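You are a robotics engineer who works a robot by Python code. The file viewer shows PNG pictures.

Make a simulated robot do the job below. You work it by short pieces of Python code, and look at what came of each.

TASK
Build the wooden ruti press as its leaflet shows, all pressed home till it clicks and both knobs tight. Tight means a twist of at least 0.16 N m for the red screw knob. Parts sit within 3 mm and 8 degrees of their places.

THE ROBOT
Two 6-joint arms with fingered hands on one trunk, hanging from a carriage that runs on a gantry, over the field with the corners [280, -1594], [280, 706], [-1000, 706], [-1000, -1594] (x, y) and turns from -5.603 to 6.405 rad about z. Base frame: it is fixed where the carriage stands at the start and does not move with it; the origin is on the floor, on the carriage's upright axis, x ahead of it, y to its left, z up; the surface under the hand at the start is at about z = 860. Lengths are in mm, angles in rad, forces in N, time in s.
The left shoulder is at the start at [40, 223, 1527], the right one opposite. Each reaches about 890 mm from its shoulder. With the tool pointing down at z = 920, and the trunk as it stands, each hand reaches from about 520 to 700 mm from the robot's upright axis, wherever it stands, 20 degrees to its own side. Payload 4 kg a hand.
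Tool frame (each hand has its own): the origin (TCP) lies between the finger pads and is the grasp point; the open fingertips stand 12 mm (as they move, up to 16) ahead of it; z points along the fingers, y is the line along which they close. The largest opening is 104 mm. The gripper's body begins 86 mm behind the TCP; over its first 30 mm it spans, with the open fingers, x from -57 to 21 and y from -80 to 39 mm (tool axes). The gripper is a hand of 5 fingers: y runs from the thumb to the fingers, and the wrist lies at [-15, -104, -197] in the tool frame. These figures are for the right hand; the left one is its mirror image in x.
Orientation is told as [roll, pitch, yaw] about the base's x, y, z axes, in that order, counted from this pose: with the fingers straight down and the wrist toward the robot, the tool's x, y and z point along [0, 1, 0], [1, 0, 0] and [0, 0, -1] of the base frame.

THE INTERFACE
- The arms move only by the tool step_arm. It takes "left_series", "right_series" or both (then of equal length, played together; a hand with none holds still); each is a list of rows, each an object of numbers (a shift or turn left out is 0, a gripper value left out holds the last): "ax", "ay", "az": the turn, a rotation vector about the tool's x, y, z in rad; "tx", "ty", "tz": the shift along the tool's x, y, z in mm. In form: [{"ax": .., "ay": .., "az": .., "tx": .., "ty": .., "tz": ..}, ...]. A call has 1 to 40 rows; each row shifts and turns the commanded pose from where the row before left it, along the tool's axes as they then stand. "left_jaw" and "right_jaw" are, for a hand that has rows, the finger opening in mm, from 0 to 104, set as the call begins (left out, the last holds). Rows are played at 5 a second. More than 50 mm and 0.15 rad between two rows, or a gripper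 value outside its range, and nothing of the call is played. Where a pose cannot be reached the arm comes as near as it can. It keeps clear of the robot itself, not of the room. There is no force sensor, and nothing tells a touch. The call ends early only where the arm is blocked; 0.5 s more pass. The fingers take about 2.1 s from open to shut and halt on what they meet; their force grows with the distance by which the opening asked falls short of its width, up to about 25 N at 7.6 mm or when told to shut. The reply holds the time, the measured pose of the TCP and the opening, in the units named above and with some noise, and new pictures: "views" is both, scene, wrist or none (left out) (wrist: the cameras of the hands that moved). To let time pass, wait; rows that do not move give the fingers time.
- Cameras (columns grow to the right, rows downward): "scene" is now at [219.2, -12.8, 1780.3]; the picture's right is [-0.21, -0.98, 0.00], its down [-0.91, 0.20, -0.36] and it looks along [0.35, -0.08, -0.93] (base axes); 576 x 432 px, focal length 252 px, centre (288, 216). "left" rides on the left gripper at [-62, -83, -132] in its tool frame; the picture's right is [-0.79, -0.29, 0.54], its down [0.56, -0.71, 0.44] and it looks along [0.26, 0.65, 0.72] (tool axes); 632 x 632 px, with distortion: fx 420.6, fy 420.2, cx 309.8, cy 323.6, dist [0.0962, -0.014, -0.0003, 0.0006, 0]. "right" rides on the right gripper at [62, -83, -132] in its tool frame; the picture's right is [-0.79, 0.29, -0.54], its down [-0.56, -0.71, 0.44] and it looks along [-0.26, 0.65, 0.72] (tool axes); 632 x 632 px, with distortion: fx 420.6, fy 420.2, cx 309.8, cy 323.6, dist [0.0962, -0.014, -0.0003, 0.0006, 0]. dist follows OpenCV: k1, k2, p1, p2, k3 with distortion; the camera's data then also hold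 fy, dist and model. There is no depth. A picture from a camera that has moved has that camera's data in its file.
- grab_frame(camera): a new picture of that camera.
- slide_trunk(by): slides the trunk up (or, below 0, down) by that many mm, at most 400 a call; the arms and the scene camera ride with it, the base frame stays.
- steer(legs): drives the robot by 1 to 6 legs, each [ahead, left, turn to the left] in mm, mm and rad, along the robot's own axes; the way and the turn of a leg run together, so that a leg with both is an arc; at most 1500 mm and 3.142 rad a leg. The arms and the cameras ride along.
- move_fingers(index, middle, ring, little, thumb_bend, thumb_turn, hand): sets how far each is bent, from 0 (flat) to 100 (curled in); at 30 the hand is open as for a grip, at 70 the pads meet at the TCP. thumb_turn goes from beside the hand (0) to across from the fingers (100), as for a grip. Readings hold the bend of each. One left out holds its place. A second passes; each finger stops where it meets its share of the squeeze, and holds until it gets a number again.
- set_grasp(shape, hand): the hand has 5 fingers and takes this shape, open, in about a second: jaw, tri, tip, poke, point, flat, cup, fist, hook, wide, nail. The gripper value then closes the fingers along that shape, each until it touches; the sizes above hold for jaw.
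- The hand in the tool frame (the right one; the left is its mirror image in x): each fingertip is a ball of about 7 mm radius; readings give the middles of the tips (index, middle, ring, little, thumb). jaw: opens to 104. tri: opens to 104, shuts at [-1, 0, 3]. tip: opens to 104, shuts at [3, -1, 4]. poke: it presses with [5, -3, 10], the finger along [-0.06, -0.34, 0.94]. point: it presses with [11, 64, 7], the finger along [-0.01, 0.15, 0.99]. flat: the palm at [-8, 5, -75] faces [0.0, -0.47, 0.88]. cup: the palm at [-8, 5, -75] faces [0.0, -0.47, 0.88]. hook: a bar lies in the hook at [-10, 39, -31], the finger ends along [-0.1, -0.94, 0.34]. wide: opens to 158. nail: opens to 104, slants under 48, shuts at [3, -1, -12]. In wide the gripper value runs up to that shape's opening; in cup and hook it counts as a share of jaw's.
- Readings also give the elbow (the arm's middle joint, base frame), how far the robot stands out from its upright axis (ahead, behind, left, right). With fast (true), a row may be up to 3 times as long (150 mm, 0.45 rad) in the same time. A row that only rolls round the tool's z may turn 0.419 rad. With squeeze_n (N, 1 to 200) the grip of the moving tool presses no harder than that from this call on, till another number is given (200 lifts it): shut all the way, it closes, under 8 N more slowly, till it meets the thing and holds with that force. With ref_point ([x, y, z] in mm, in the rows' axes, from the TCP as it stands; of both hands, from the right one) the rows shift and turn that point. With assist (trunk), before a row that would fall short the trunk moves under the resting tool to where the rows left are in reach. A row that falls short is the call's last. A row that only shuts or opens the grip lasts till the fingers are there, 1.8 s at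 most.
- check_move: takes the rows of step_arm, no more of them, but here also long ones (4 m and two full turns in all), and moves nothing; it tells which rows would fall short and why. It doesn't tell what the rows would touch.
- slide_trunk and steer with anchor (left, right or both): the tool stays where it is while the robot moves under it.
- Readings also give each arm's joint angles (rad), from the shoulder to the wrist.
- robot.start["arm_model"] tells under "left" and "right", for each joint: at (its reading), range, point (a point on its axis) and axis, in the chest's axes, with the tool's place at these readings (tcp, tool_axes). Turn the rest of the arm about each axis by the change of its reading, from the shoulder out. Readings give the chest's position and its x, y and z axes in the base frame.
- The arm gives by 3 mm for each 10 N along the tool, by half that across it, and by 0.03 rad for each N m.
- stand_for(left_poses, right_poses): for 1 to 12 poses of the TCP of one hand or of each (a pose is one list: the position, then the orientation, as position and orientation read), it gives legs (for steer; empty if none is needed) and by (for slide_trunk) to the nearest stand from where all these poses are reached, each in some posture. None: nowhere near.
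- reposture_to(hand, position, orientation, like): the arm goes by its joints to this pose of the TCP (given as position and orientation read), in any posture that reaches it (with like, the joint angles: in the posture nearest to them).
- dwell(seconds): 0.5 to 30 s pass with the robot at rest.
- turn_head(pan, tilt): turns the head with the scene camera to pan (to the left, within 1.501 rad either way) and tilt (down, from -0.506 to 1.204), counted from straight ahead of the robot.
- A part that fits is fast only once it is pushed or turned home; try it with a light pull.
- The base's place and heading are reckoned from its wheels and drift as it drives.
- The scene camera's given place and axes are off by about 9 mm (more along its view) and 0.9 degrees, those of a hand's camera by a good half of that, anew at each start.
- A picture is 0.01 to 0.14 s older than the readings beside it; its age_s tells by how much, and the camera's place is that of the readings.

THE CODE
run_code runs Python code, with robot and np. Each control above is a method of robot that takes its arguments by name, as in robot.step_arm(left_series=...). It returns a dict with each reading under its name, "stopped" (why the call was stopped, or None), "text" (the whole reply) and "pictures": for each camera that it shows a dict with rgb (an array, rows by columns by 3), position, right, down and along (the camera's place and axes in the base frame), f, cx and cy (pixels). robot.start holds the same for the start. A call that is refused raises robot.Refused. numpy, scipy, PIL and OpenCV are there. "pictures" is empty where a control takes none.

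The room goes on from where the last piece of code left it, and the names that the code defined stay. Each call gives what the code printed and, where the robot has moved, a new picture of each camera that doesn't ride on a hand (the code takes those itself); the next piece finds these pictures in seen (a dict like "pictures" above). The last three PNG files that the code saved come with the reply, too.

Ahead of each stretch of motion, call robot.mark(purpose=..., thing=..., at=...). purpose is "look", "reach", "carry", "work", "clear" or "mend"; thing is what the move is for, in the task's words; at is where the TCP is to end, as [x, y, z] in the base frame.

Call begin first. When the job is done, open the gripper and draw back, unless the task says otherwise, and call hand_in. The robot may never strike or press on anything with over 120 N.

Request:
begin()

```text
The code runs in /workdir/runs/start0.
clock: 0.0
left_position: [592.8, 425.5, 1143.2]
left_orientation: [0.0, 0.0, 0.001]
left_gripper_width: 103.5
left_shape: jaw
left_bend: [30.0, 30.0, 30.0, 30.0, 30.0, 98.0]
left_fingertips: [[-11.3, 57.9, 3.4], [9.7, 59.3, 3.8], [31.4, 59.1, -0.4], [55.0, 55.8, -17.9], [0.5, -59.0, 2.5]]
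left_joint angles: [0.407, 0.417, 0.0, 1.55, 0.419, -1.312, -0.009]
left_elbow: [192.0, 362.8, 1250.6]
right_position: [447.1, -389.4, 1189.8]
right_orientation: [0.001, 0.0, 0.0]
right_gripper_width: 103.6
right_shape: jaw
right_bend: [30.0, 30.0, 30.0, 30.0, 30.0, 98.0]
right_fingertips: [[11.5, 57.9, 3.1], [-9.6, 58.8, 3.3], [-30.3, 58.7, 0.4], [-54.7, 54.5, -18.7], [-0.3, -59.2, 1.8]]
right_joint angles: [-0.087, 0.763, 0.0, 2.222, 0.553, -1.361, 0.442]
right_elbow: [46.5, -459.8, 1274.6]
trunk travel left (down, up): [-700.0, 100.0]
robot x, y, heading: [-0.5, -0.6, 0.002]
stands out: [668.0, 94.0, 487.0, 541.0]
chest position: [0.9, 1.9, 1527.7]
chest axes: [[1.0, 0.0, 0.0], [0.0, 1.0, 0.0], [0.0, 0.0, 1.0]]
head pan, tilt: [-0.213, 1.201]
at 0 s; pictures: scene
```

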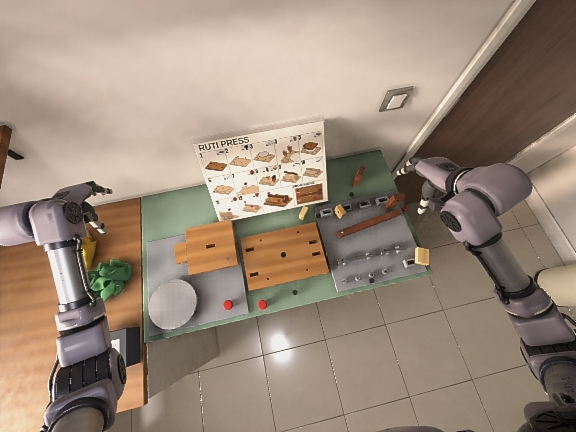

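```python
import numpy as np, cv2
from PIL import Image
print(robot.start.keys())
for k,v in robot.start.items():
    if k not in('pictures','text'): print(k,v)
p=robot.start['pictures']['scene']
print({k:v for k,v in p.items() if k!='rgb'})
im=Image.fromarray(p['rgb'])
im.crop((130,100,450,350)).resize((1600,1250),Image.LANCZOS).save('a.png')
for c in('left','right'):
    r=robot.grab_frame(camera=c)
    print(r['text'])
    Image.fromarray(r['pictures'][c]['rgb']).save(c+'.png')
```

```text
dict_keys(['stopped', 'text', 'clock', 'left_position', 'left_orientation', 'left_gripper_width', 'left_shape', 'left_bend', 'left_fingertips', 'left_joint angles', 'left_elbow', 'right_position', 'right_orientation', 'right_gripper_width', 'right_shape', 'right_bend', 'right_fingertips', 'right_joint angles', 'right_elbow', 'trunk travel left (down, up)', 'robot x, y, heading', 'stands out', 'chest position', 'chest axes', 'head pan, tilt', 'pictures', 'arm_model'])
stopped None
clock 0.0
left_position [592.8, 425.5, 1143.2]
left_orientation [0.0, 0.0, 0.001]
left_gripper_width 103.5
left_shape jaw
left_bend [30.0, 30.0, 30.0, 30.0, 30.0, 98.0]
left_fingertips [[-11.3, 57.9, 3.4], [9.7, 59.3, 3.8], [31.4, 59.1, -0.4], [55.0, 55.8, -17.9], [0.5, -59.0, 2.5]]
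left_joint angles [0.407, 0.417, 0.0, 1.55, 0.419, -1.312, -0.009]
left_elbow [192.0, 362.8, 1250.6]
right_position [447.1, -389.4, 1189.8]
right_orientation [0.001, 0.0, 0.0]
right_gripper_width 103.6
right_shape jaw
right_bend [30.0, 30.0, 30.0, 30.0, 30.0, 98.0]
right_fingertips [[11.5, 57.9, 3.1], [-9.6, 58.8, 3.3], [-30.3, 58.7, 0.4], [-54.7, 54.5, -18.7], [-0.3, -59.2, 1.8]]
right_joint angles [-0.087, 0.763, 0.0, 2.222, 0.553, -1.361, 0.442]
right_elbow [46.5, -459.8, 1274.6]
trunk travel left (down, up) [-700.0, 100.0]
robot x, y, heading [-0.5, -0.6, 0.002]
stands out [668.0, 94.0, 487.0, 541.0]
chest position [0.9, 1.9, 1527.7]
chest axes [[1.0, 0.0, 0.0], [0.0, 1.0, 0.0], [0.0, 0.0, 1.0]]
head pan, tilt [-0.213, 1.201]
arm_model {'left': {'at': [0.40614, 0.41644, 0.0, 1.54985, 0.41836, -1.31214, -0.0089], 'range': [[-1.15192, 2.96706], [-0.40143, 2.56563], [0.0, 0.0], [0.03491, 2.51327], [-2.86234, 2.86234], [-2.00713, 2.00713], [-3.00197, 3.00197]], 'point': [[40.0, 152.4, 0.0], [40.0, 223.0, 0.0], [77.3, 264.8, -86.7], [192.1, 362.2, -277.2], [294.0, 375.3, -265.5], [488.1, 439.6, -186.6], [521.1, 439.6, -230.5]], 'axis': [[0.0, -1.0, 0.0], [0.9187, 0.0, 0.395], [0.0, 0.0, 0.0], [0.1598, -0.9145, -0.3716], [-0.926, -0.0085, -0.3773], [0.0071, -1.0, 0.005], [-0.6017, -0.0003, 0.7987]], 'slides': [False, False, False, False, False, False, False], 'tcp': [592.5, 424.7, -383.9], 'tool_axes': [[0.0001, 1.0, 0.0004], [1.0, -0.0001, -0.0001], [-0.0001, 0.0004, -1.0]]}, 'right': {'at': [-0.08744, 0.76288, 0.0, 2.22111, 0.55275, -1.36153, 0.44174], 'range': [[-1.15192, 2.96706], [-0.40143, 2.56563], [0.0, 0.0], [0.03491, 2.51327], [-2.86234, 2.86234], [-2.00713, 2.00713], [-3.00197, 3.00197]], 'point': [[40.0, -152.3, 0.0], [40.0, -223.0, 0.0], [33.5, -294.3, -74.3],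 [48.4, -460.8, -250.4], [147.3, -436.1, -233.2], [343.2, -404.8, -140.1], [376.3, -404.8, -184.0]], 'axis': [[0.0, -1.0, 0.0], [-0.9962, 0.0, 0.0873], [0.0, 0.0, 0.0], [0.0604, -0.7229, 0.6883], [0.8311, 0.4183, 0.3664], [0.3416, -0.904, 0.2571], [0.6018, 0.0003, -0.7986]], 'slides': [False, False, False, False, False, False, False], 'tcp': [447.7, -389.7, -337.4], 'tool_axes': [[-0.0002, 1.0, 0.0002], [1.0, 0.0002, 0.0], [0.0, 0.0002, -1.0]]}}
{'position': array([ 219.2,  -12.8, 1780.3]), 'right': array([-0.2115, -0.9774,  0.    ]), 'down': array([-0.911 ,  0.1971, -0.3624]), 'along': array([ 0.3542, -0.0766, -0.932 ]), 'f': 252.4, 'cx': 288.0, 'cy': 216.0, 'age_s': 0.024}
taken
taken
at 0 s; pictures: a.png, left.png, right.png
```

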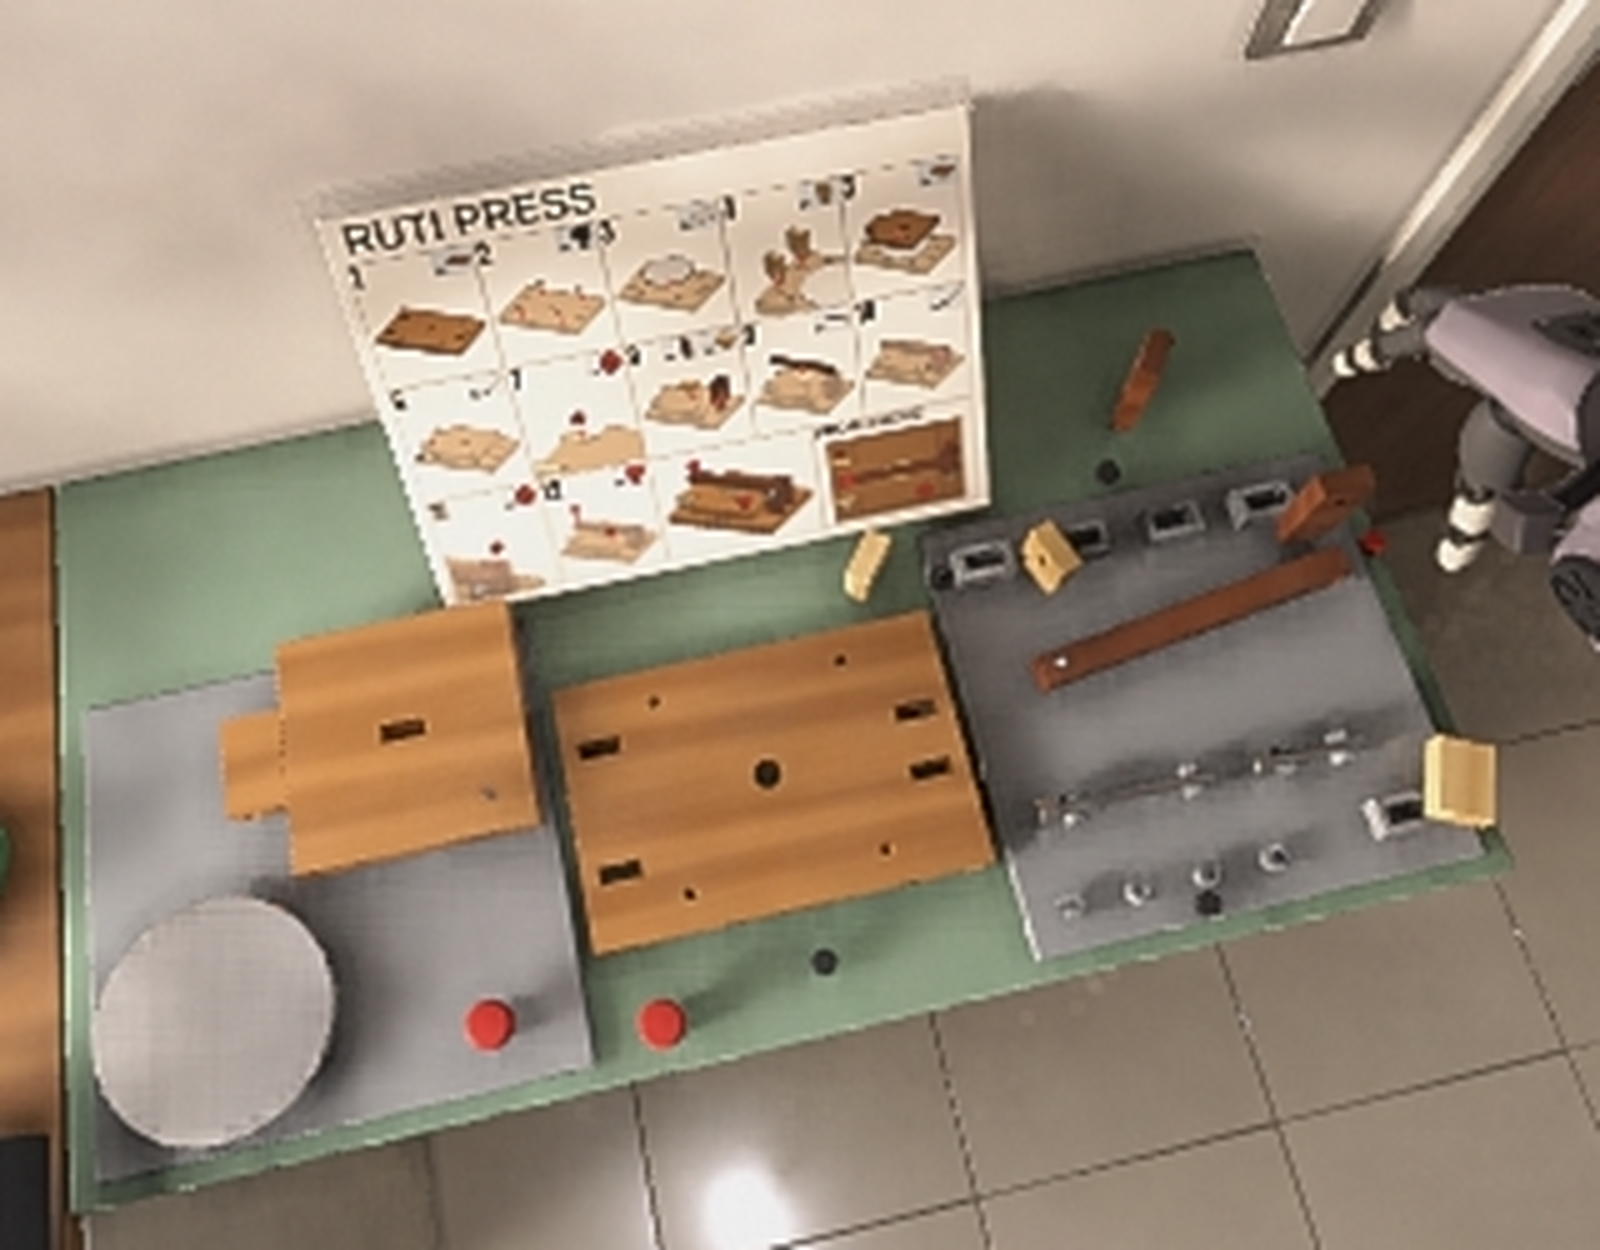

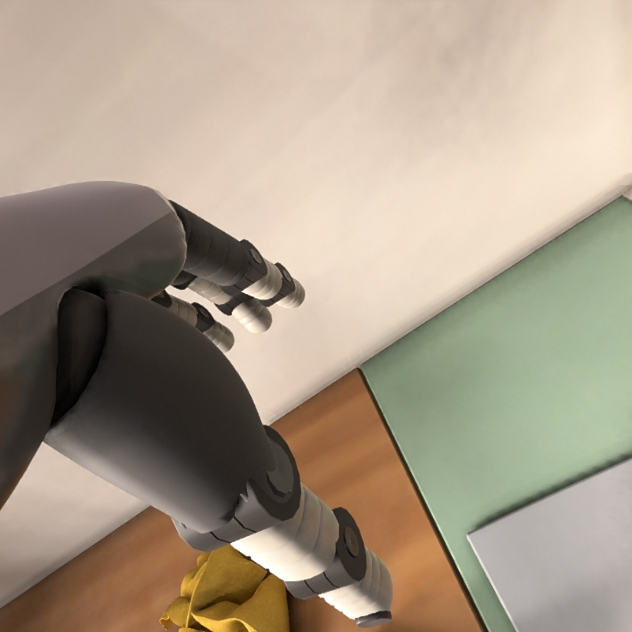

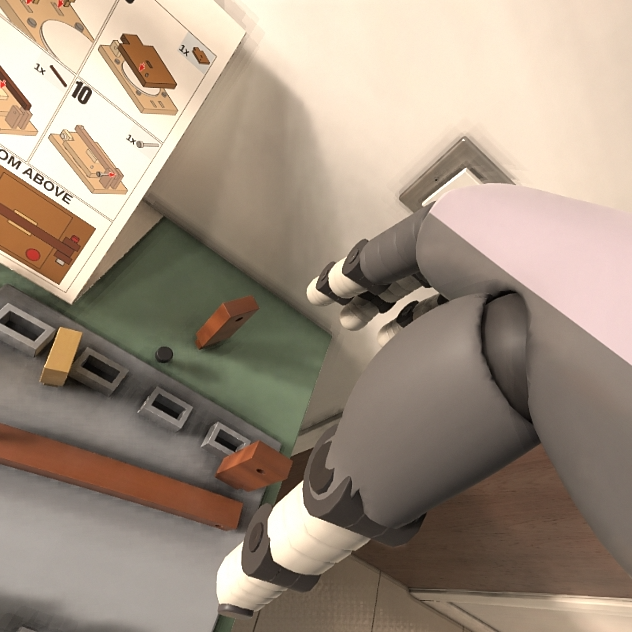

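```python
from scipy.spatial.transform import Rotation as Rot, Slerp
import pickle, os
R0=np.array([[0,1,0],[1,0,0],[0,0,-1.]]).T
def o2R(o): return Rot.from_euler('xyz',o).as_matrix()@R0
def R2o(R): return Rot.from_matrix(R@R0.T).as_euler('xyz')
def camK(p):
    fx=p['f']; fy=p.get('fy',fx)
    return np.array([[fx,0,p['cx']],[0,fy,p['cy']],[0,0,1.]]), np.array(p.get('dist',[0,0,0,0,0]),float)
def camR(p): 
    M=np.array([p['right'],p['down'],p['along']],float).T
    u,s,vt=np.linalg.svd(M); return u@vt
def proj(p,X):
    X=np.atleast_2d(np.array(X,float)); K,d=camK(p)
    Xc=(X-p['position'])@camR(p)
    x=Xc[:,0]/Xc[:,2]; y=Xc[:,1]/Xc[:,2]; r2=x*x+y*y
    k=1+d[0]*r2+d[1]*r2**2+d[4]*r2**3
    xd=x*k+2*d[2]*x*y+d[3]*(r2+2*x*x); yd=y*k+d[2]*(r2+2*y*y)+2*d[3]*x*y
    uv=np.c_[K[0,0]*xd+K[0,2],K[1,1]*yd+K[1,2]]
    uv[(Xc[:,2]<=0)|(r2>3)]=-1e4
    return uv
def ray(p,uv):
    K,d=camK(p); uv=np.atleast_2d(np.array(uv,float))
    n=cv2.undistortPointsIter(uv.reshape(-1,1,2),K,d,None,None,(cv2.TERM_CRITERIA_COUNT|cv2.TERM_CRITERIA_EPS,50,1e-9)).reshape(-1,2)
    v=np.c_[n,np.ones(len(n))]@camR(p).T
    return v/np.linalg.norm(v,axis=1)[:,None]
def onz(p,uv,z):
    v=ray(p,uv); t=(z-p['position'][2])/v[:,2]
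    return p['position']+v*t[:,None]
def tri(obs):
    A=np.zeros((3,3));b=np.zeros(3)
    for p,uv in obs:
        v=ray(p,uv)[0]; M=np.eye(3)-np.outer(v,v); A+=M; b+=M@p['position']
    X=np.linalg.solve(A,b)
    return X,[np.round(proj(p,X)[0]-uv,1) for p,uv in obs]
def avg(cam,n=6):
    ps=[robot.grab_frame(camera=cam)['pictures'][cam] for i in range(n)]
    p=dict(ps[-1]); p['rgb']=np.mean([q['rgb'].astype(float) for q in ps],0).round().astype(np.uint8)
    for k in('position','right','down','along'): p[k]=np.mean([q[k] for q in ps],0)
    return p
def ortho(p,z,xr,yr,s=2,grid=50,name=None):
    # picture: up = +x, right = -y
    xs=np.arange(xr[1],xr[0],-1/s); ys=np.arange(yr[1],yr[0],-1/s)
    Y,X=np.meshgrid(ys,xs); uv=proj(p,np.c_[X.ravel(),Y.ravel(),np.full(X.size,z)]).astype(np.float32)
    im=cv2.remap(p['rgb'],uv[:,0].reshape(X.shape),uv[:,1].reshape(X.shape),cv2.INTER_CUBIC)
    im=np.ascontiguousarray(im)
    if grid:
        ov=im.copy()
        for x in np.arange(np.ceil(xr[0]/grid)*grid,xr[1],grid):
            r=int(round((xr[1]-x)*s)); cv2.line(ov,(0,r),(im.shape[1],r),(0,255,255),1); cv2.putText(im,'%d'%x,(2,r-2),0,0.45,(0,0,255),1); cv2.putText(ov,'%d'%x,(2,r-2),0,0.45,(0,0,255),1)
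        for y in np.arange(np.ceil(yr[0]/grid)*grid,yr[1],grid):
            c=int(round((yr[1]-y)*s)); cv2.line(ov,(c,0),(c,im.shape[0]),(0,255,255),1); cv2.putText(im,'%d'%y,(c+2,12),0,0.45,(0,0,255),1); cv2.putText(ov,'%d'%y,(c+2,12),0,0.45,(0,0,255),1)
        im=cv2.addWeighted(im,0.7,ov,0.3,0)
    if name: Image.fromarray(im).save(name)
    return im
def zoom(p,box,s=4,name='z.png',pts=None,grid=20):
    x0,y0,x1,y1=[int(v) for v in box]
    rgb=p['rgb'] if isinstance(p,dict) else p
    M=np.array([[s,0,-(x0)*s+ (s-1)/2],[0,s,-(y0)*s+(s-1)/2]],float)
    im=cv2.warpAffine(rgb,M,(int((x1-x0)*s),int((y1-y0)*s)),flags=cv2.INTER_CUBIC)
    f=lambda u,v:(int(round((u-x0)*s+(s-1)/2)),int(round((v-y0)*s+(s-1)/2)))
    if grid:
        for u in range(-(-x0//grid)*grid,x1,grid):
            c=f(u,0)[0]; cv2.line(im,(c,0),(c,8),(0,0,255),1); cv2.putText(im,str(u),(c+2,18),0,0.4,(0,0,255),1)
            for v in range(-(-y0//grid)*grid,y1,grid):
                cv2.drawMarker(im,f(u,v),(0,255,255),cv2.MARKER_CROSS,4,1)
        for v in range(-(-y0//grid)*grid,y1,grid):
            r=f(0,v)[1]; cv2.line(im,(0,r),(8,r),(0,0,255),1); cv2.putText(im,str(v),(10,r+4),0,0.4,(0,0,255),1)
    if pts is not None:
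        for u,v in np.atleast_2d(pts):
            if abs(u)<5000: cv2.drawMarker(im,f(u,v),(255,0,255),cv2.MARKER_CROSS,9,1)
    if name: Image.fromarray(im).save(name)
    return im
S0=avg('scene',16); RH0=avg('right'); LH0=avg('left')
print({k:v for k,v in RH0.items() if k!='rgb'})
ortho(S0,860,(200,750),(-550,500),1.6,50,'a.png')
ortho(RH0,860,(350,750),(-550,-50),2.5,50,'b.png')
zoom(RH0,(0,0,260,320),4,'c.png')
```

```text
{'position': array([ 366.4, -328.7, 1322. ]), 'right': array([ 0.2899, -0.7883,  0.5427]), 'down': array([-0.7053, -0.5593, -0.4355]), 'along': array([ 0.6469, -0.2566, -0.7182]), 'f': 420.6, 'cx': 309.8, 'cy': 323.6, 'fy': 420.2, 'dist': array([ 0.0962, -0.014 , -0.0003,  0.0006,  0.    ]), 'model': 'radial', 'age_s': 0.037}
at 0 s; pictures: a.png, b.png, c.png
```

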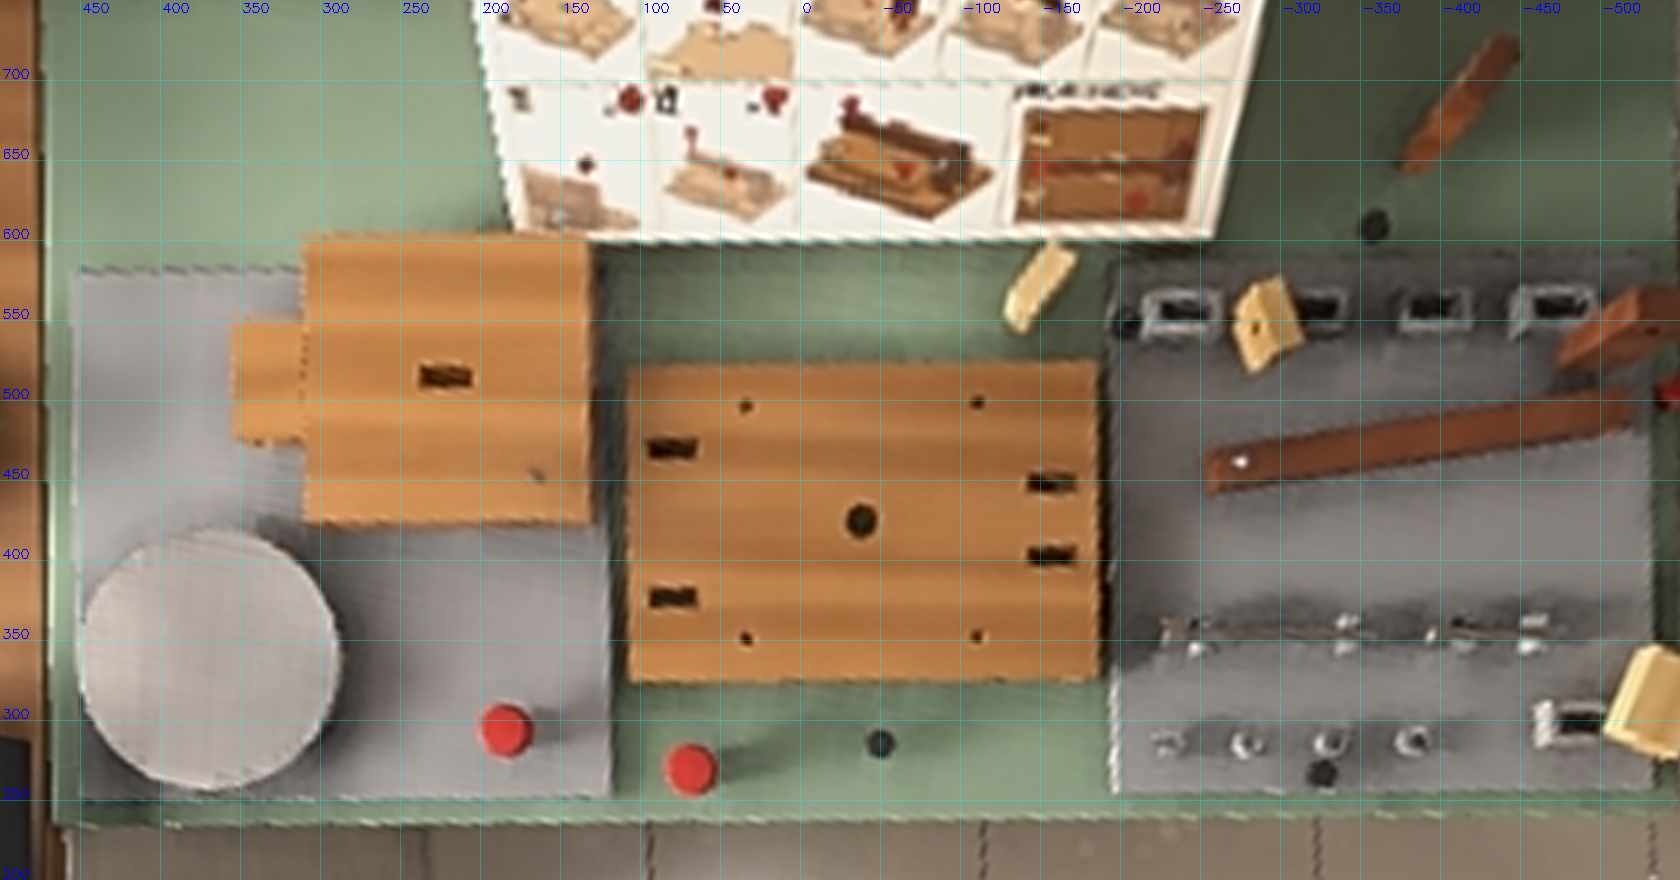

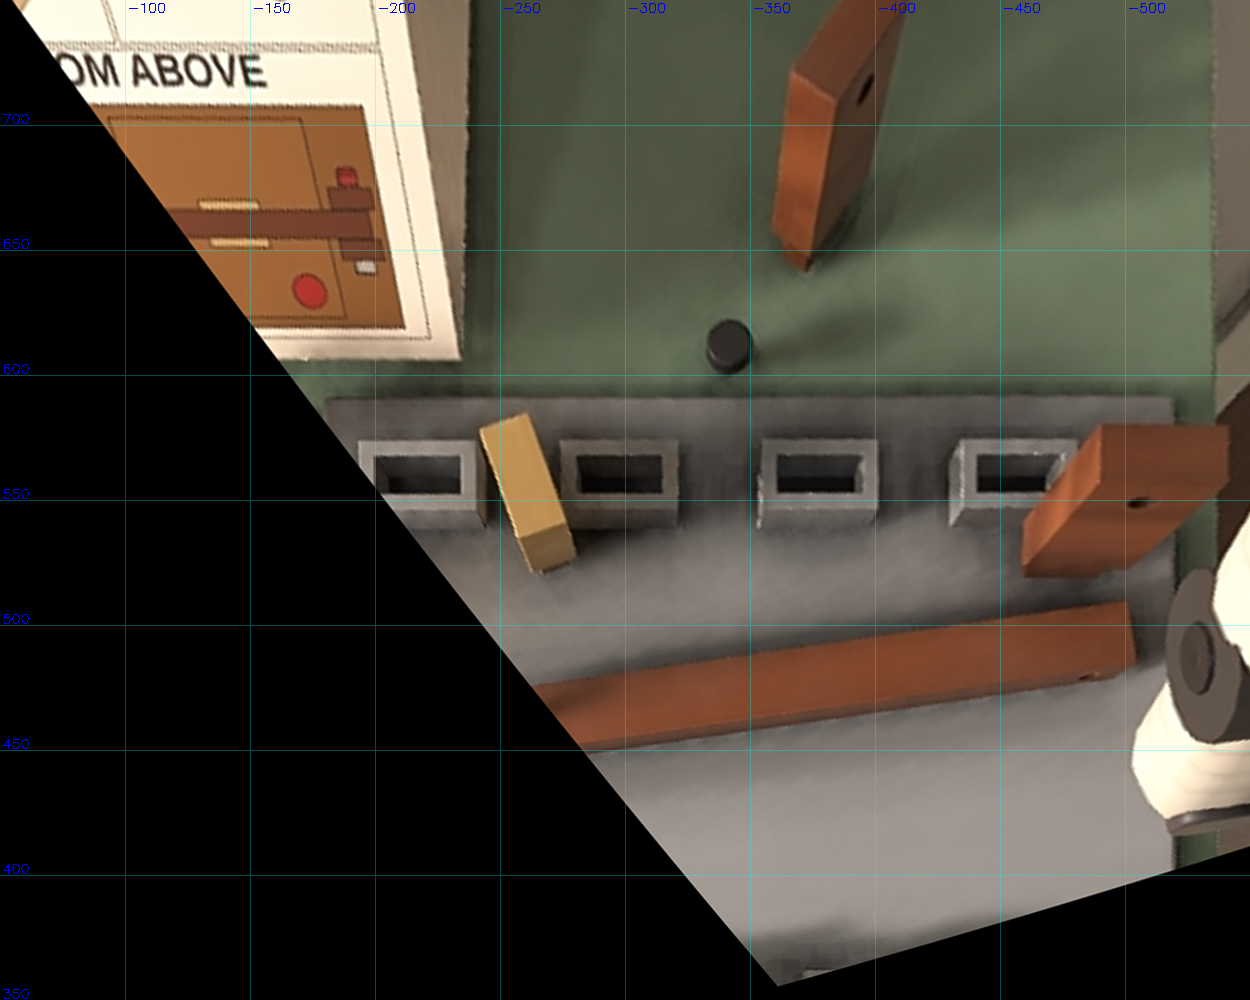

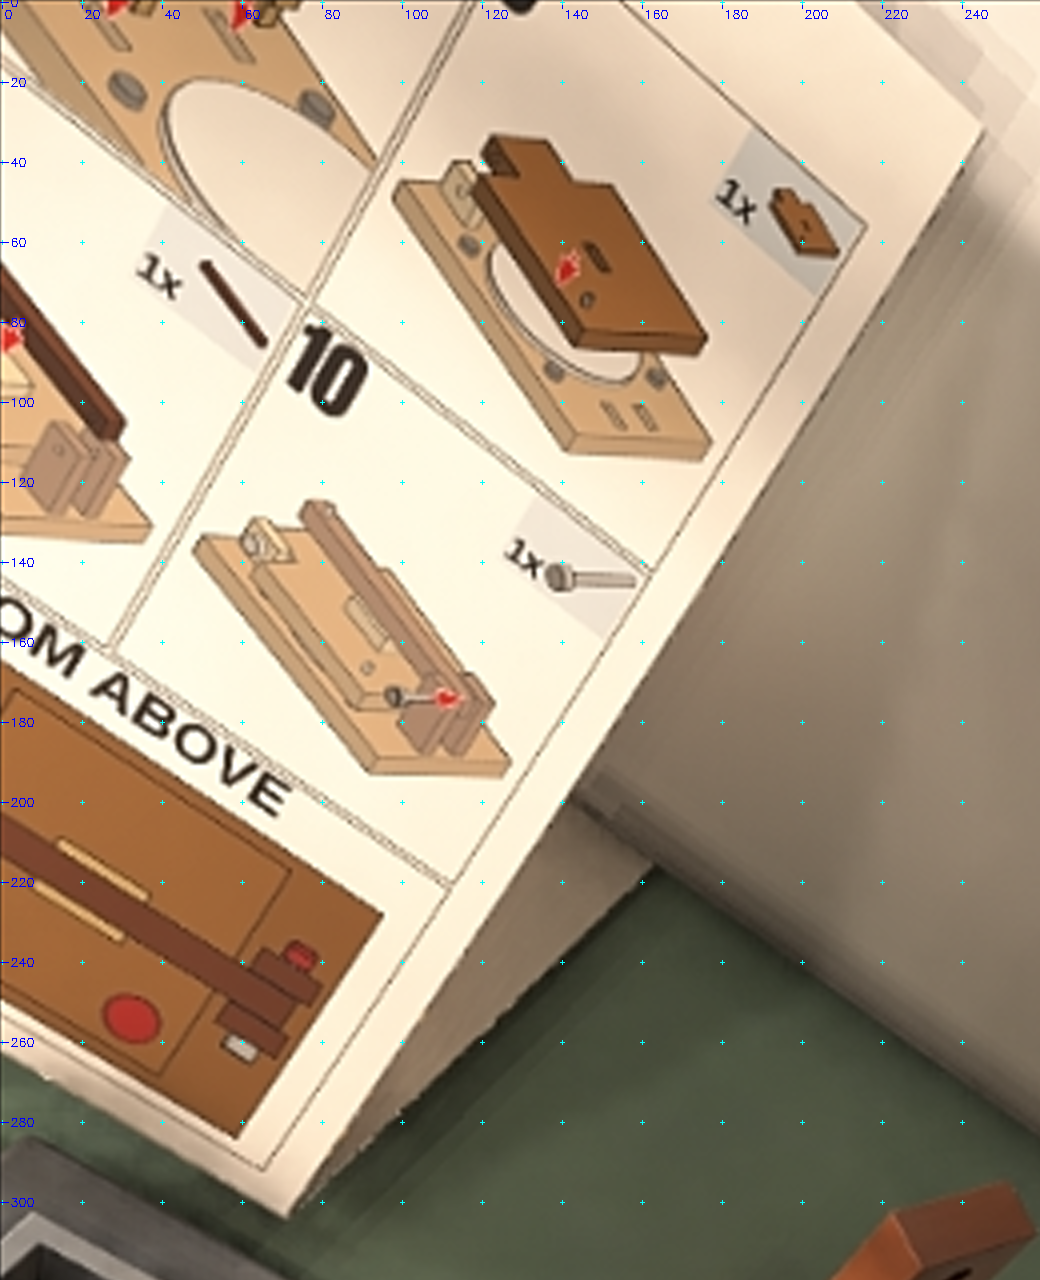

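```python
AM=robot.start['arm_model']
def _rot(a,t):
    K=np.array([[0,-a[2],a[1]],[a[2],0,-a[0]],[-a[1],a[0],0]]); return np.eye(3)+np.sin(t)*K+(1-np.cos(t))*K@K
MD={}
for h in AM:
    m=AM[h]; ax=np.array(m['axis']); n=np.linalg.norm(ax,axis=1); ax[n>0]/=n[n>0][:,None]
    T=np.array(m['tool_axes']).T; u,s,vt=np.linalg.svd(T)
    MD[h]=dict(at=np.array(m['at']),rng=np.array(m['range']),pt=np.array(m['point']),ax=ax,tcp=np.array(m['tcp']),R=u@vt)
JI=[0,1,3,4,5,6]
def fk(h,q,full=False):
    m=MD[h]; R=np.eye(3); t=np.zeros(3); P=[];A=[]
    for i in JI:
        P.append(R@m['pt'][i]+t); A.append(R@m['ax'][i])
        r=_rot(m['ax'][i],q[i]-m['at'][i]); t=t+R@(m['pt'][i]-r@m['pt'][i]); R=R@r
    p=R@m['tcp']+t; Rt=R@m['R']
    return (p,Rt,np.array(P),np.array(A)) if full else (p,Rt)
def ik(h,p,R,q0,it=60):
    q=np.array(q0,float).copy(); m=MD[h]
    for k in range(it):
        pp,RR,P,A=fk(h,q,True)
        e=np.r_[(p-pp)/300,Rot.from_matrix(R@RR.T).as_rotvec()]
        if np.abs(e).max()<1e-4: break
        J=np.r_[np.cross(A,pp-P).T/300,A.T]
        dq=J.T@np.linalg.solve(J@J.T+1e-4*np.eye(6),e)
        dq*=min(1,0.4/max(np.abs(dq).max(),1e-9))
        q[JI]+=dq; q=np.clip(q,m['rng'][:,0],m['rng'][:,1])
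    pp,RR=fk(h,q)
    return q,np.linalg.norm(p-pp),Rot.from_matrix(R@RR.T).magnitude()
def margin(h,q):
    r=MD[h]['rng']; return np.minimum(q-r[:,0],r[:,1]-q)[JI].min()
ST=dict(robot.start)
for h in('left','right'):
    print(fk(h,ST[h+'_joint angles'])[0]+ST['chest position'],ST[h+'_position'])
print(tri([(S0,(324,120.6)),(RH0,(245,32))]))
print(tri([(S0,(130+990/5-.4,100+505/5-.4)),(RH0,(71,303.5))]))
# reach map tool down, for chest heights
for cz in (1527,1400,1300):
  for yaw in (0,0.8,1.57,-0.8):
    print('chest',cz,'yaw',yaw)
    for x in (700,600,500,400,300):
        s=''
        for y in range(300,-601,-100):
            q,e,a=ik('right',np.array([x,y,900-cz]),o2R([0,0,yaw]),ST['right_joint angles'])
            s+=' %4.2f'%margin('right',q) if e<1 and a<.01 else '   - '
        print(x,s)
```

```text
[ 593.74231202  426.7614419  1144.42158855] [592.8, 425.5, 1143.2]
[ 448.84262033 -387.47839155 1190.79356633] [447.1, -389.4, 1189.8]
(array([ 756.79284698, -245.56921793, 1138.63448009]), [array([-0.4,  0.5]), array([ 2.3, -0.4])])
(array([ 579.61927425, -244.16982873,  911.05169957]), [array([ 0. , -0.2]), array([-0.6,  0.4])])
chest 1527 yaw 0
700    -    -    -    -    -    -    -    -    -    - 
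600    -    -    -    -  0.13 0.28 0.45 0.52   -    - 
500    -    -    -    -  0.06 0.25 0.47 0.67 0.85   - 
400    -    -    -    -    -  0.21 0.48 0.74 0.95 0.95
300    -    -    -    -    -  0.17 0.50 0.65 0.67 0.79
chest 1527 yaw 0.8
700    -    -    -    -    -    -    -    -    -    - 
600    -    -    -    -  0.26 0.42   -    -    -    - 
500    -    -    -  0.02 0.21 0.42 0.63 0.80   -    - 
400    -    -    -    -  0.16 0.42 0.69 0.91 0.95   - 
300    -    -    -    -  0.10 0.43 0.74 0.77 0.88 0.62
chest 1527 yaw 1.57
700    -    -    -    -    -    -    -    -    -    - 
600    -    -    -    -    -    -    -    -    -    - 
500    -    -    -  0.12 0.28 0.46 0.32   -    -    - 
400    -    -    -  0.04 0.25 0.47 0.50 0.49   -    - 
300    -    -    -    -  0.20 0.49 0.55 0.58 0.52   - 
chest 1527 yaw -0.8
700    -    -    -    -    -    -    -    -    -    - 
600    -    -    -    -    -  0.21 0.35 0.26   -    - 
500    -    -    -    -  0.00 0.15 0.33 0.52 0.69 0.43
400    -    -    -    -    -  0.09 0.31 0.54 0.76 0.92
300    -    -    -    -    -  0.04 0.29 0.58 0.73 0.78
chest 1400 yaw 0
700    -    -    -    -  0.13 0.28 0.45 0.23   -    - 
600    -    -    -    -  0.04 0.24 0.47 0.68 0.85   - 
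500    -    -    -    -    -  0.19 0.49 0.79 1.02 1.14
400    -    -    -    -    -  0.11 0.48 0.56 0.73 0.85
300    -    -    -    -    -  0.01 0.28 0.40 0.22   - 
chest 1400 yaw 0.8
700    -    -    -    -    -    -    -    -    -    - 
600    -    -    -  0.02 0.20 0.42 0.62 0.75   -    - 
500    -    -    -    -  0.13 0.42 0.67 0.74 0.74   - 
400    -    -    -    -  0.03 0.43 0.54 0.70 0.97 0.79
300    -    -    -    -    -  0.26 0.31 0.46 0.42 0.69
chest 1400 yaw 1.57
700    -    -    -    -    -    -    -    -    -    - 
600    -    -    -  0.13 0.29 0.45   -    -    -    - 
500    -    -    -  0.03 0.24 0.25 0.26 0.27   -    - 
400    -    -    -    -  0.16 0.19 0.29 0.35 0.30   - 
300    -    -    -    -  0.09 0.23 0.47 0.67   -  0.35
chest 1400 yaw -0.8
700    -    -    -    -    -    -  0.27   -    -    - 
600    -    -    -    -    -  0.13 0.32 0.51 0.69 0.55
500    -    -    -    -    -  0.04 0.29 0.55 0.80 0.97
400    -    -    -    -    -    -  0.25 0.61 0.73 0.92
300    -    -    -    -    -    -  0.20 0.42 0.50 0.35
chest 1300 yaw 0
700    -    -    -    -  0.09 0.27 0.46 0.64 0.41   - 
600    -    -    -    -    -  0.21 0.48 0.72 0.82 0.89
500    -    -    -    -    -  0.13 0.52 0.60 0.77 1.02
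400    -    -    -    -    -    -  0.22 0.30   -    - 
300    -    -    -    -    -    -    -    -    -    - 
chest 1300 yaw 0.8
700    -    -    -  0.08 0.24 0.41 0.58   -    -    - 
600    -    -    -    -  0.17 0.42 0.49 0.53 0.56   - 
500    -    -    -    -  0.06 0.34 0.47 0.62 0.65 0.53
400    -    -    -    -    -  0.25 0.29 0.46 0.74 0.90
300    -    -    -    -    -    -  0.09   -    -    - 
chest 1300 yaw 1.57
700    -    -    -    -    -    -    -    -    -    - 
600    -    -    -  0.09 0.24 0.19 0.18   -    -    - 
500    -    -    -    -  0.03 0.03 0.08 0.10 0.09   - 
400    -    -    -    -    -    -  0.22 0.34 0.28 0.08
300    -    -    -    -    -  0.09 0.23 0.45   -  0.49
chest 1300 yaw -0.8
700    -    -    -    -  0.02 0.16 0.33 0.50 0.45   - 
600    -    -    -    -    -  0.08 0.30 0.53 0.71 0.87
500    -    -    -    -    -    -  0.26 0.48 0.58 0.76
400    -    -    -    -    -    -  0.19 0.37 0.45 0.59
300    -    -    -    -    -    -  0.09 0.11   -    -
at 0 s; pictures: none, as the robot has not moved
```

```python
CAMT={}
for h,p in(('left',LH0),('right',RH0)):
    Rt=o2R(ST[h+'_orientation']); CAMT[h]=(Rt.T@(p['position']-ST[h+'_position']),Rt.T@camR(p))
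    print(h,CAMT[h][0].round(1),CAMT[h][1].T.round(3))
def cam_at(h,pos,R):
    p={k:v for k,v in (RH0 if h=='right' else LH0).items()}
    p['position']=np.array(pos)+R@CAMT[h][0]; M=R@CAMT[h][1]
    p['right'],p['down'],p['along']=M.T
    return p
CMD={h:(np.array(ST[h+'_position'],float),o2R(ST[h+'_orientation'])) for h in('left','right')}
def upd(r):
    for k,v in r.items():
        if k not in('pictures','text'): ST[k]=v
    return r
def pose(h): return np.array(ST[h+'_position'],float),o2R(ST[h+'_orientation'])
def rows_between(p0,Ra,p1,Rb,step=40,astep=0.12,n=None,ease=True):
    d=np.linalg.norm(p1-p0); rv=Rot.from_matrix(Ra.T@Rb).as_rotvec(); a=np.linalg.norm(rv)
    if n is None: n=max(1,int(np.ceil(max(d/step,a/astep)-1e-9)))
    return [(p0+(p1-p0)*s,Ra@Rot.from_rotvec(rv*s).as_matrix()) for s in np.arange(1,n+1)/n]
def to_rows(p,R,poses):
    rows=[]
    for p1,R1 in poses:
        t=R.T@(p1-p); a=Rot.from_matrix(R.T@R1).as_rotvec()
        rows.append(dict(tx=float(t[0]),ty=float(t[1]),tz=float(t[2]),ax=float(a[0]),ay=float(a[1]),az=float(a[2]))); p,R=p1,R1
    return rows
def path(h,wps,step=40,astep=0.12):
    p,R=CMD[h]; out=[]
    for w in wps:
        p1=np.array(w[0],float); R1=R if (len(w)<2 or w[1] is None) else (o2R(w[1]) if np.shape(w[1])==(3,) else np.array(w[1]))
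        out+=rows_between(p,R,p1,R1,w[2] if len(w)>2 else step,astep); p,R=p1,R1
    return out
def chestT():
    return np.array(ST['chest position'],float),np.array(ST['chest axes'],float).T
def sim(h,poses,q=None,C=None):
    c,Rc=C or chestT(); q=np.array(ST[h+'_joint angles']) if q is None else q; worst=9;me=0;mj=0
    for p,R in poses:
        q1,e,a=ik(h,Rc.T@(p-c),Rc.T@R,q); mj=max(mj,np.abs(q1-q).max()); q=q1; worst=min(worst,margin(h,q)); me=max(me,e+a*300)
    return dict(margin=round(worst,2),err=round(me,1),jump=round(mj,2),q=q.round(2))
def rep(h):
    p,R=pose(h); pc,Rc=CMD[h]
    print(h,'pos',p.round(1),'ori',np.round(ST[h+'_orientation'],3),'d',(p-pc).round(1),'da',Rot.from_matrix(R@Rc.T).as_rotvec().round(3),'w',ST[h+'_gripper_width'],'t',ST['clock'],'chest',ST['chest position'])
def go(h,wps,jaw=None,step=40,astep=0.12,poses=None,force=False,**kw):
    poses=poses if poses is not None else path(h,wps,step,astep)
    s=sim(h,poses)
    if s['err']>8 and not force: raise Exception('unreachable %s'%s)
    while poses:
        ch,poses=poses[:40],poses[40:]
        a={h+'_series':to_rows(*CMD[h],ch)}
        if jaw is not None: a[h+'_jaw']=jaw
        r=upd(robot.step_arm(**a,**kw)); CMD[h]=ch[-1]
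        if r['stopped']:
            print('STOPPED',r['stopped']); print(r['text']); CMD[h]=pose(h); break
    rep(h); return r
LEAF=np.array([[580,-244,911],[757,-245,1139],[757,180,1139],[580,180,911.]])
BASEc=np.array([[328,-180,880],[520,-180,880],[520,105,880],[328,105,880.]])
def preview(h,pos,o,polys,name=None):
    R=o2R(o) if np.shape(o)==(3,) else o
    c=cam_at(h,pos,R); im=c['rgb'].copy()
    for P in polys:
        P=np.array(P,float)
        if P.ndim==1: 
            u=proj(c,P)[0]; cv2.circle(im,(int(u[0]),int(u[1])),4,(255,0,0),-1); continue
        Q=np.vstack([np.linspace(P[i],P[(i+1)%len(P)],10) for i in range(len(P))])
        cv2.polylines(im,[proj(c,Q).astype(np.int32)],True,(255,0,255),2)
    return im
ims=[]
for pos,o in [((440,-170,1190),(0,0,0)),((440,-200,1190),(0,0,0.3)),((420,-190,1130),(0,0,0.2)),((420,-190,1130),(0,-0.2,0.2)),((400,-200,1100),(0,0,0.3)),((400,-200,1150),(0,0.2,0.4))]:
    ims.append(preview('right',pos,o,[LEAF,BASEc])); print(sim('right',path('right',[(pos,o)])))
Image.fromarray(np.vstack([np.hstack(ims[:3]),np.hstack(ims[3:])])).save('a.png')
```

```text
left [ -61.4  -83.4 -132.4] [[-0.788 -0.289  0.543]
 [ 0.559 -0.706  0.435]
 [ 0.258  0.647  0.718]]
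right [  60.8  -80.7 -132.1] [[-0.788  0.29  -0.544]
 [-0.56  -0.705  0.435]
 [-0.257  0.647  0.718]]
{'margin': np.float64(0.0), 'err': np.float64(99.5), 'jump': np.float64(0.24), 'q': array([ 0.1 , -0.4 ,  0.  ,  2.22, -0.46, -1.6 , -0.32])}
{'margin': np.float64(0.18), 'err': np.float64(0.1), 'jump': np.float64(0.21), 'q': array([ 0.12, -0.22,  0.  ,  2.28, -0.02, -1.78, -0.35])}
{'margin': np.float64(0.08), 'err': np.float64(0.0), 'jump': np.float64(0.2), 'q': array([-0.05, -0.32,  0.  ,  2.22, -0.13, -1.53, -0.36])}
{'margin': np.float64(0.1), 'err': np.float64(0.0), 'jump': np.float64(0.19), 'q': array([-0.19, -0.3 ,  0.  ,  2.29, -0.01, -1.28, -0.39])}
{'margin': np.float64(0.2), 'err': np.float64(0.0), 'jump': np.float64(0.18), 'q': array([-0.15, -0.21,  0.  ,  2.23,  0.03, -1.47, -0.39])}
{'margin': np.float64(0.12), 'err': np.float64(0.0), 'jump': np.float64(0.21), 'q': array([ 0.08, -0.24,  0.  ,  2.22, -0.07, -1.89, -0.46])}
at 0 s; pictures: a.png
```

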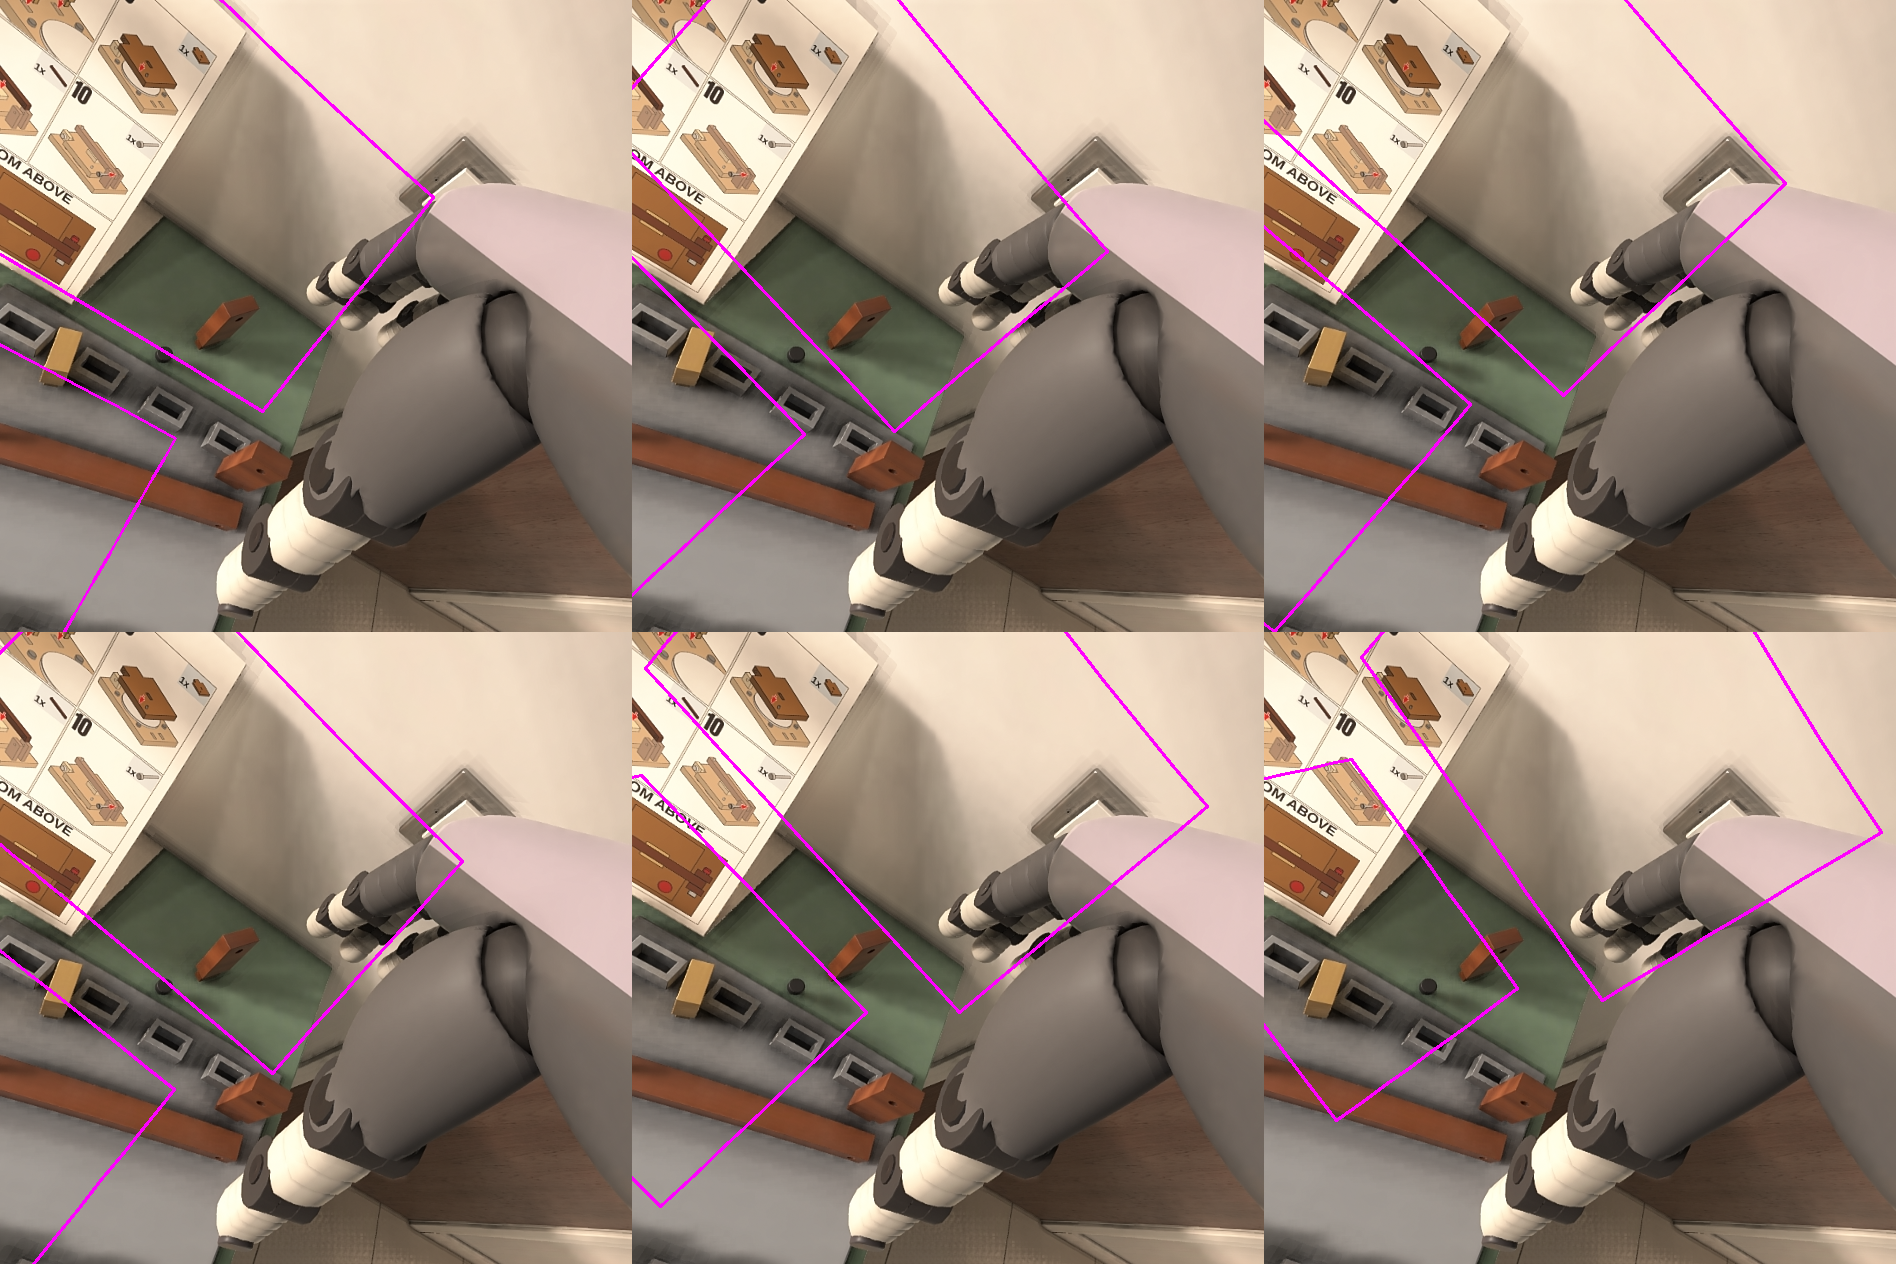

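```python
mask=np.zeros((632,632),np.uint8)
cv2.fillPoly(mask,[np.array([(305,290),(420,205),(450,183),(632,205),(632,575),(540,445),(420,530),(250,620),(215,600),(330,440),(345,370),(340,325)])],1)
MASKR=mask
dist=cv2.distanceTransform(np.pad(1-mask,1),cv2.DIST_L2,5)[1:-1,1:-1]
Q=np.vstack([np.linspace(LEAF[i],LEAF[(i+1)%4],8) for i in range(4)])
rng=np.random.default_rng(0); res=[]
for k in range(6000):
    pos=np.array([rng.uniform(380,520),rng.uniform(-300,-140),rng.uniform(1080,1260)]); o=(rng.uniform(-.3,.3),rng.uniform(-.4,.2),rng.uniform(0,.8))
    c=cam_at('right',pos,o2R(o)); uv=proj(c,Q)
    if uv.min()<8 or uv.max()>623: continue
    if dist[uv[:,1].astype(int),uv[:,0].astype(int)].min()<6: continue
    res.append((cv2.contourArea(uv.astype(np.float32)),pos,o))
res.sort(key=lambda r:-r[0]); ims=[]
for a,pos,o in res[:60]:
    s=sim('right',path('right',[(pos,o)]))
    if s['err']<1 and s['margin']>0.08:
        print(int(a),pos.round(),np.round(o,2),s); ims.append(preview('right',pos,o,[LEAF,BASEc]))
        if len(ims)==6: break
Image.fromarray(np.vstack([np.hstack(ims[:3]),np.hstack(ims[3:])])).save('a.png')
```

```text
Traceback (most recent call last):
  File "code5", line 20, in <module>
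    Image.fromarray(np.vstack([np.hstack(ims[:3]),np.hstack(ims[3:])])).save('a.png')
                               ~~~~~~~~~^^^^^^^^^
ValueError: need at least one array to concatenate
at 0 s; pictures: none, as the robot has not moved
```

```python
print(len(res))
for a,pos,o in res[:5]: print(int(a),pos.round(),np.round(o,2),sim('right',path('right',[(pos,o)])))
ims=[]
for pos,o in [((430,-210,1170),(0,-0.15,0.5)),((450,-200,1200),(0,-0.1,0.5)),((420,-230,1130),(0,-0.15,0.55)),((460,-190,1200),(0.15,-0.1,0.4)),((440,-220,1200),(0,-0.05,0.6)),((400,-200,1150),(0,-0.15,0.45))]:
    ims.append(preview('right',pos,o,[LEAF,BASEc])); print(sim('right',path('right',[(pos,o)])))
Image.fromarray(np.vstack([np.hstack(ims[:3]),np.hstack(ims[3:])])).save('a.png')
```

```text
0
{'margin': np.float64(0.17), 'err': np.float64(0.1), 'jump': np.float64(0.17), 'q': array([-0.05,  0.05,  0.  ,  2.35,  0.38, -1.55, -0.34])}
{'margin': np.float64(0.19), 'err': np.float64(0.0), 'jump': np.float64(0.17), 'q': array([ 0.11, -0.05,  0.  ,  2.31,  0.29, -1.74, -0.36])}
{'margin': np.float64(0.22), 'err': np.float64(0.1), 'jump': np.float64(0.17), 'q': array([-0.15,  0.2 ,  0.  ,  2.28,  0.52, -1.37, -0.34])}
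{'margin': np.float64(0.23), 'err': np.float64(0.0), 'jump': np.float64(0.13), 'q': array([ 0.13, -0.  ,  0.  ,  2.27,  0.39, -1.72, -0.16])}
{'margin': np.float64(0.19), 'err': np.float64(0.0), 'jump': np.float64(0.13), 'q': array([ 0.11,  0.12,  0.  ,  2.32,  0.48, -1.78, -0.31])}
{'margin': np.float64(0.12), 'err': np.float64(0.0), 'jump': np.float64(0.2), 'q': array([-0.17, -0.07,  0.  ,  2.39,  0.28, -1.5 , -0.4 ])}
at 0 s; pictures: a.png
```

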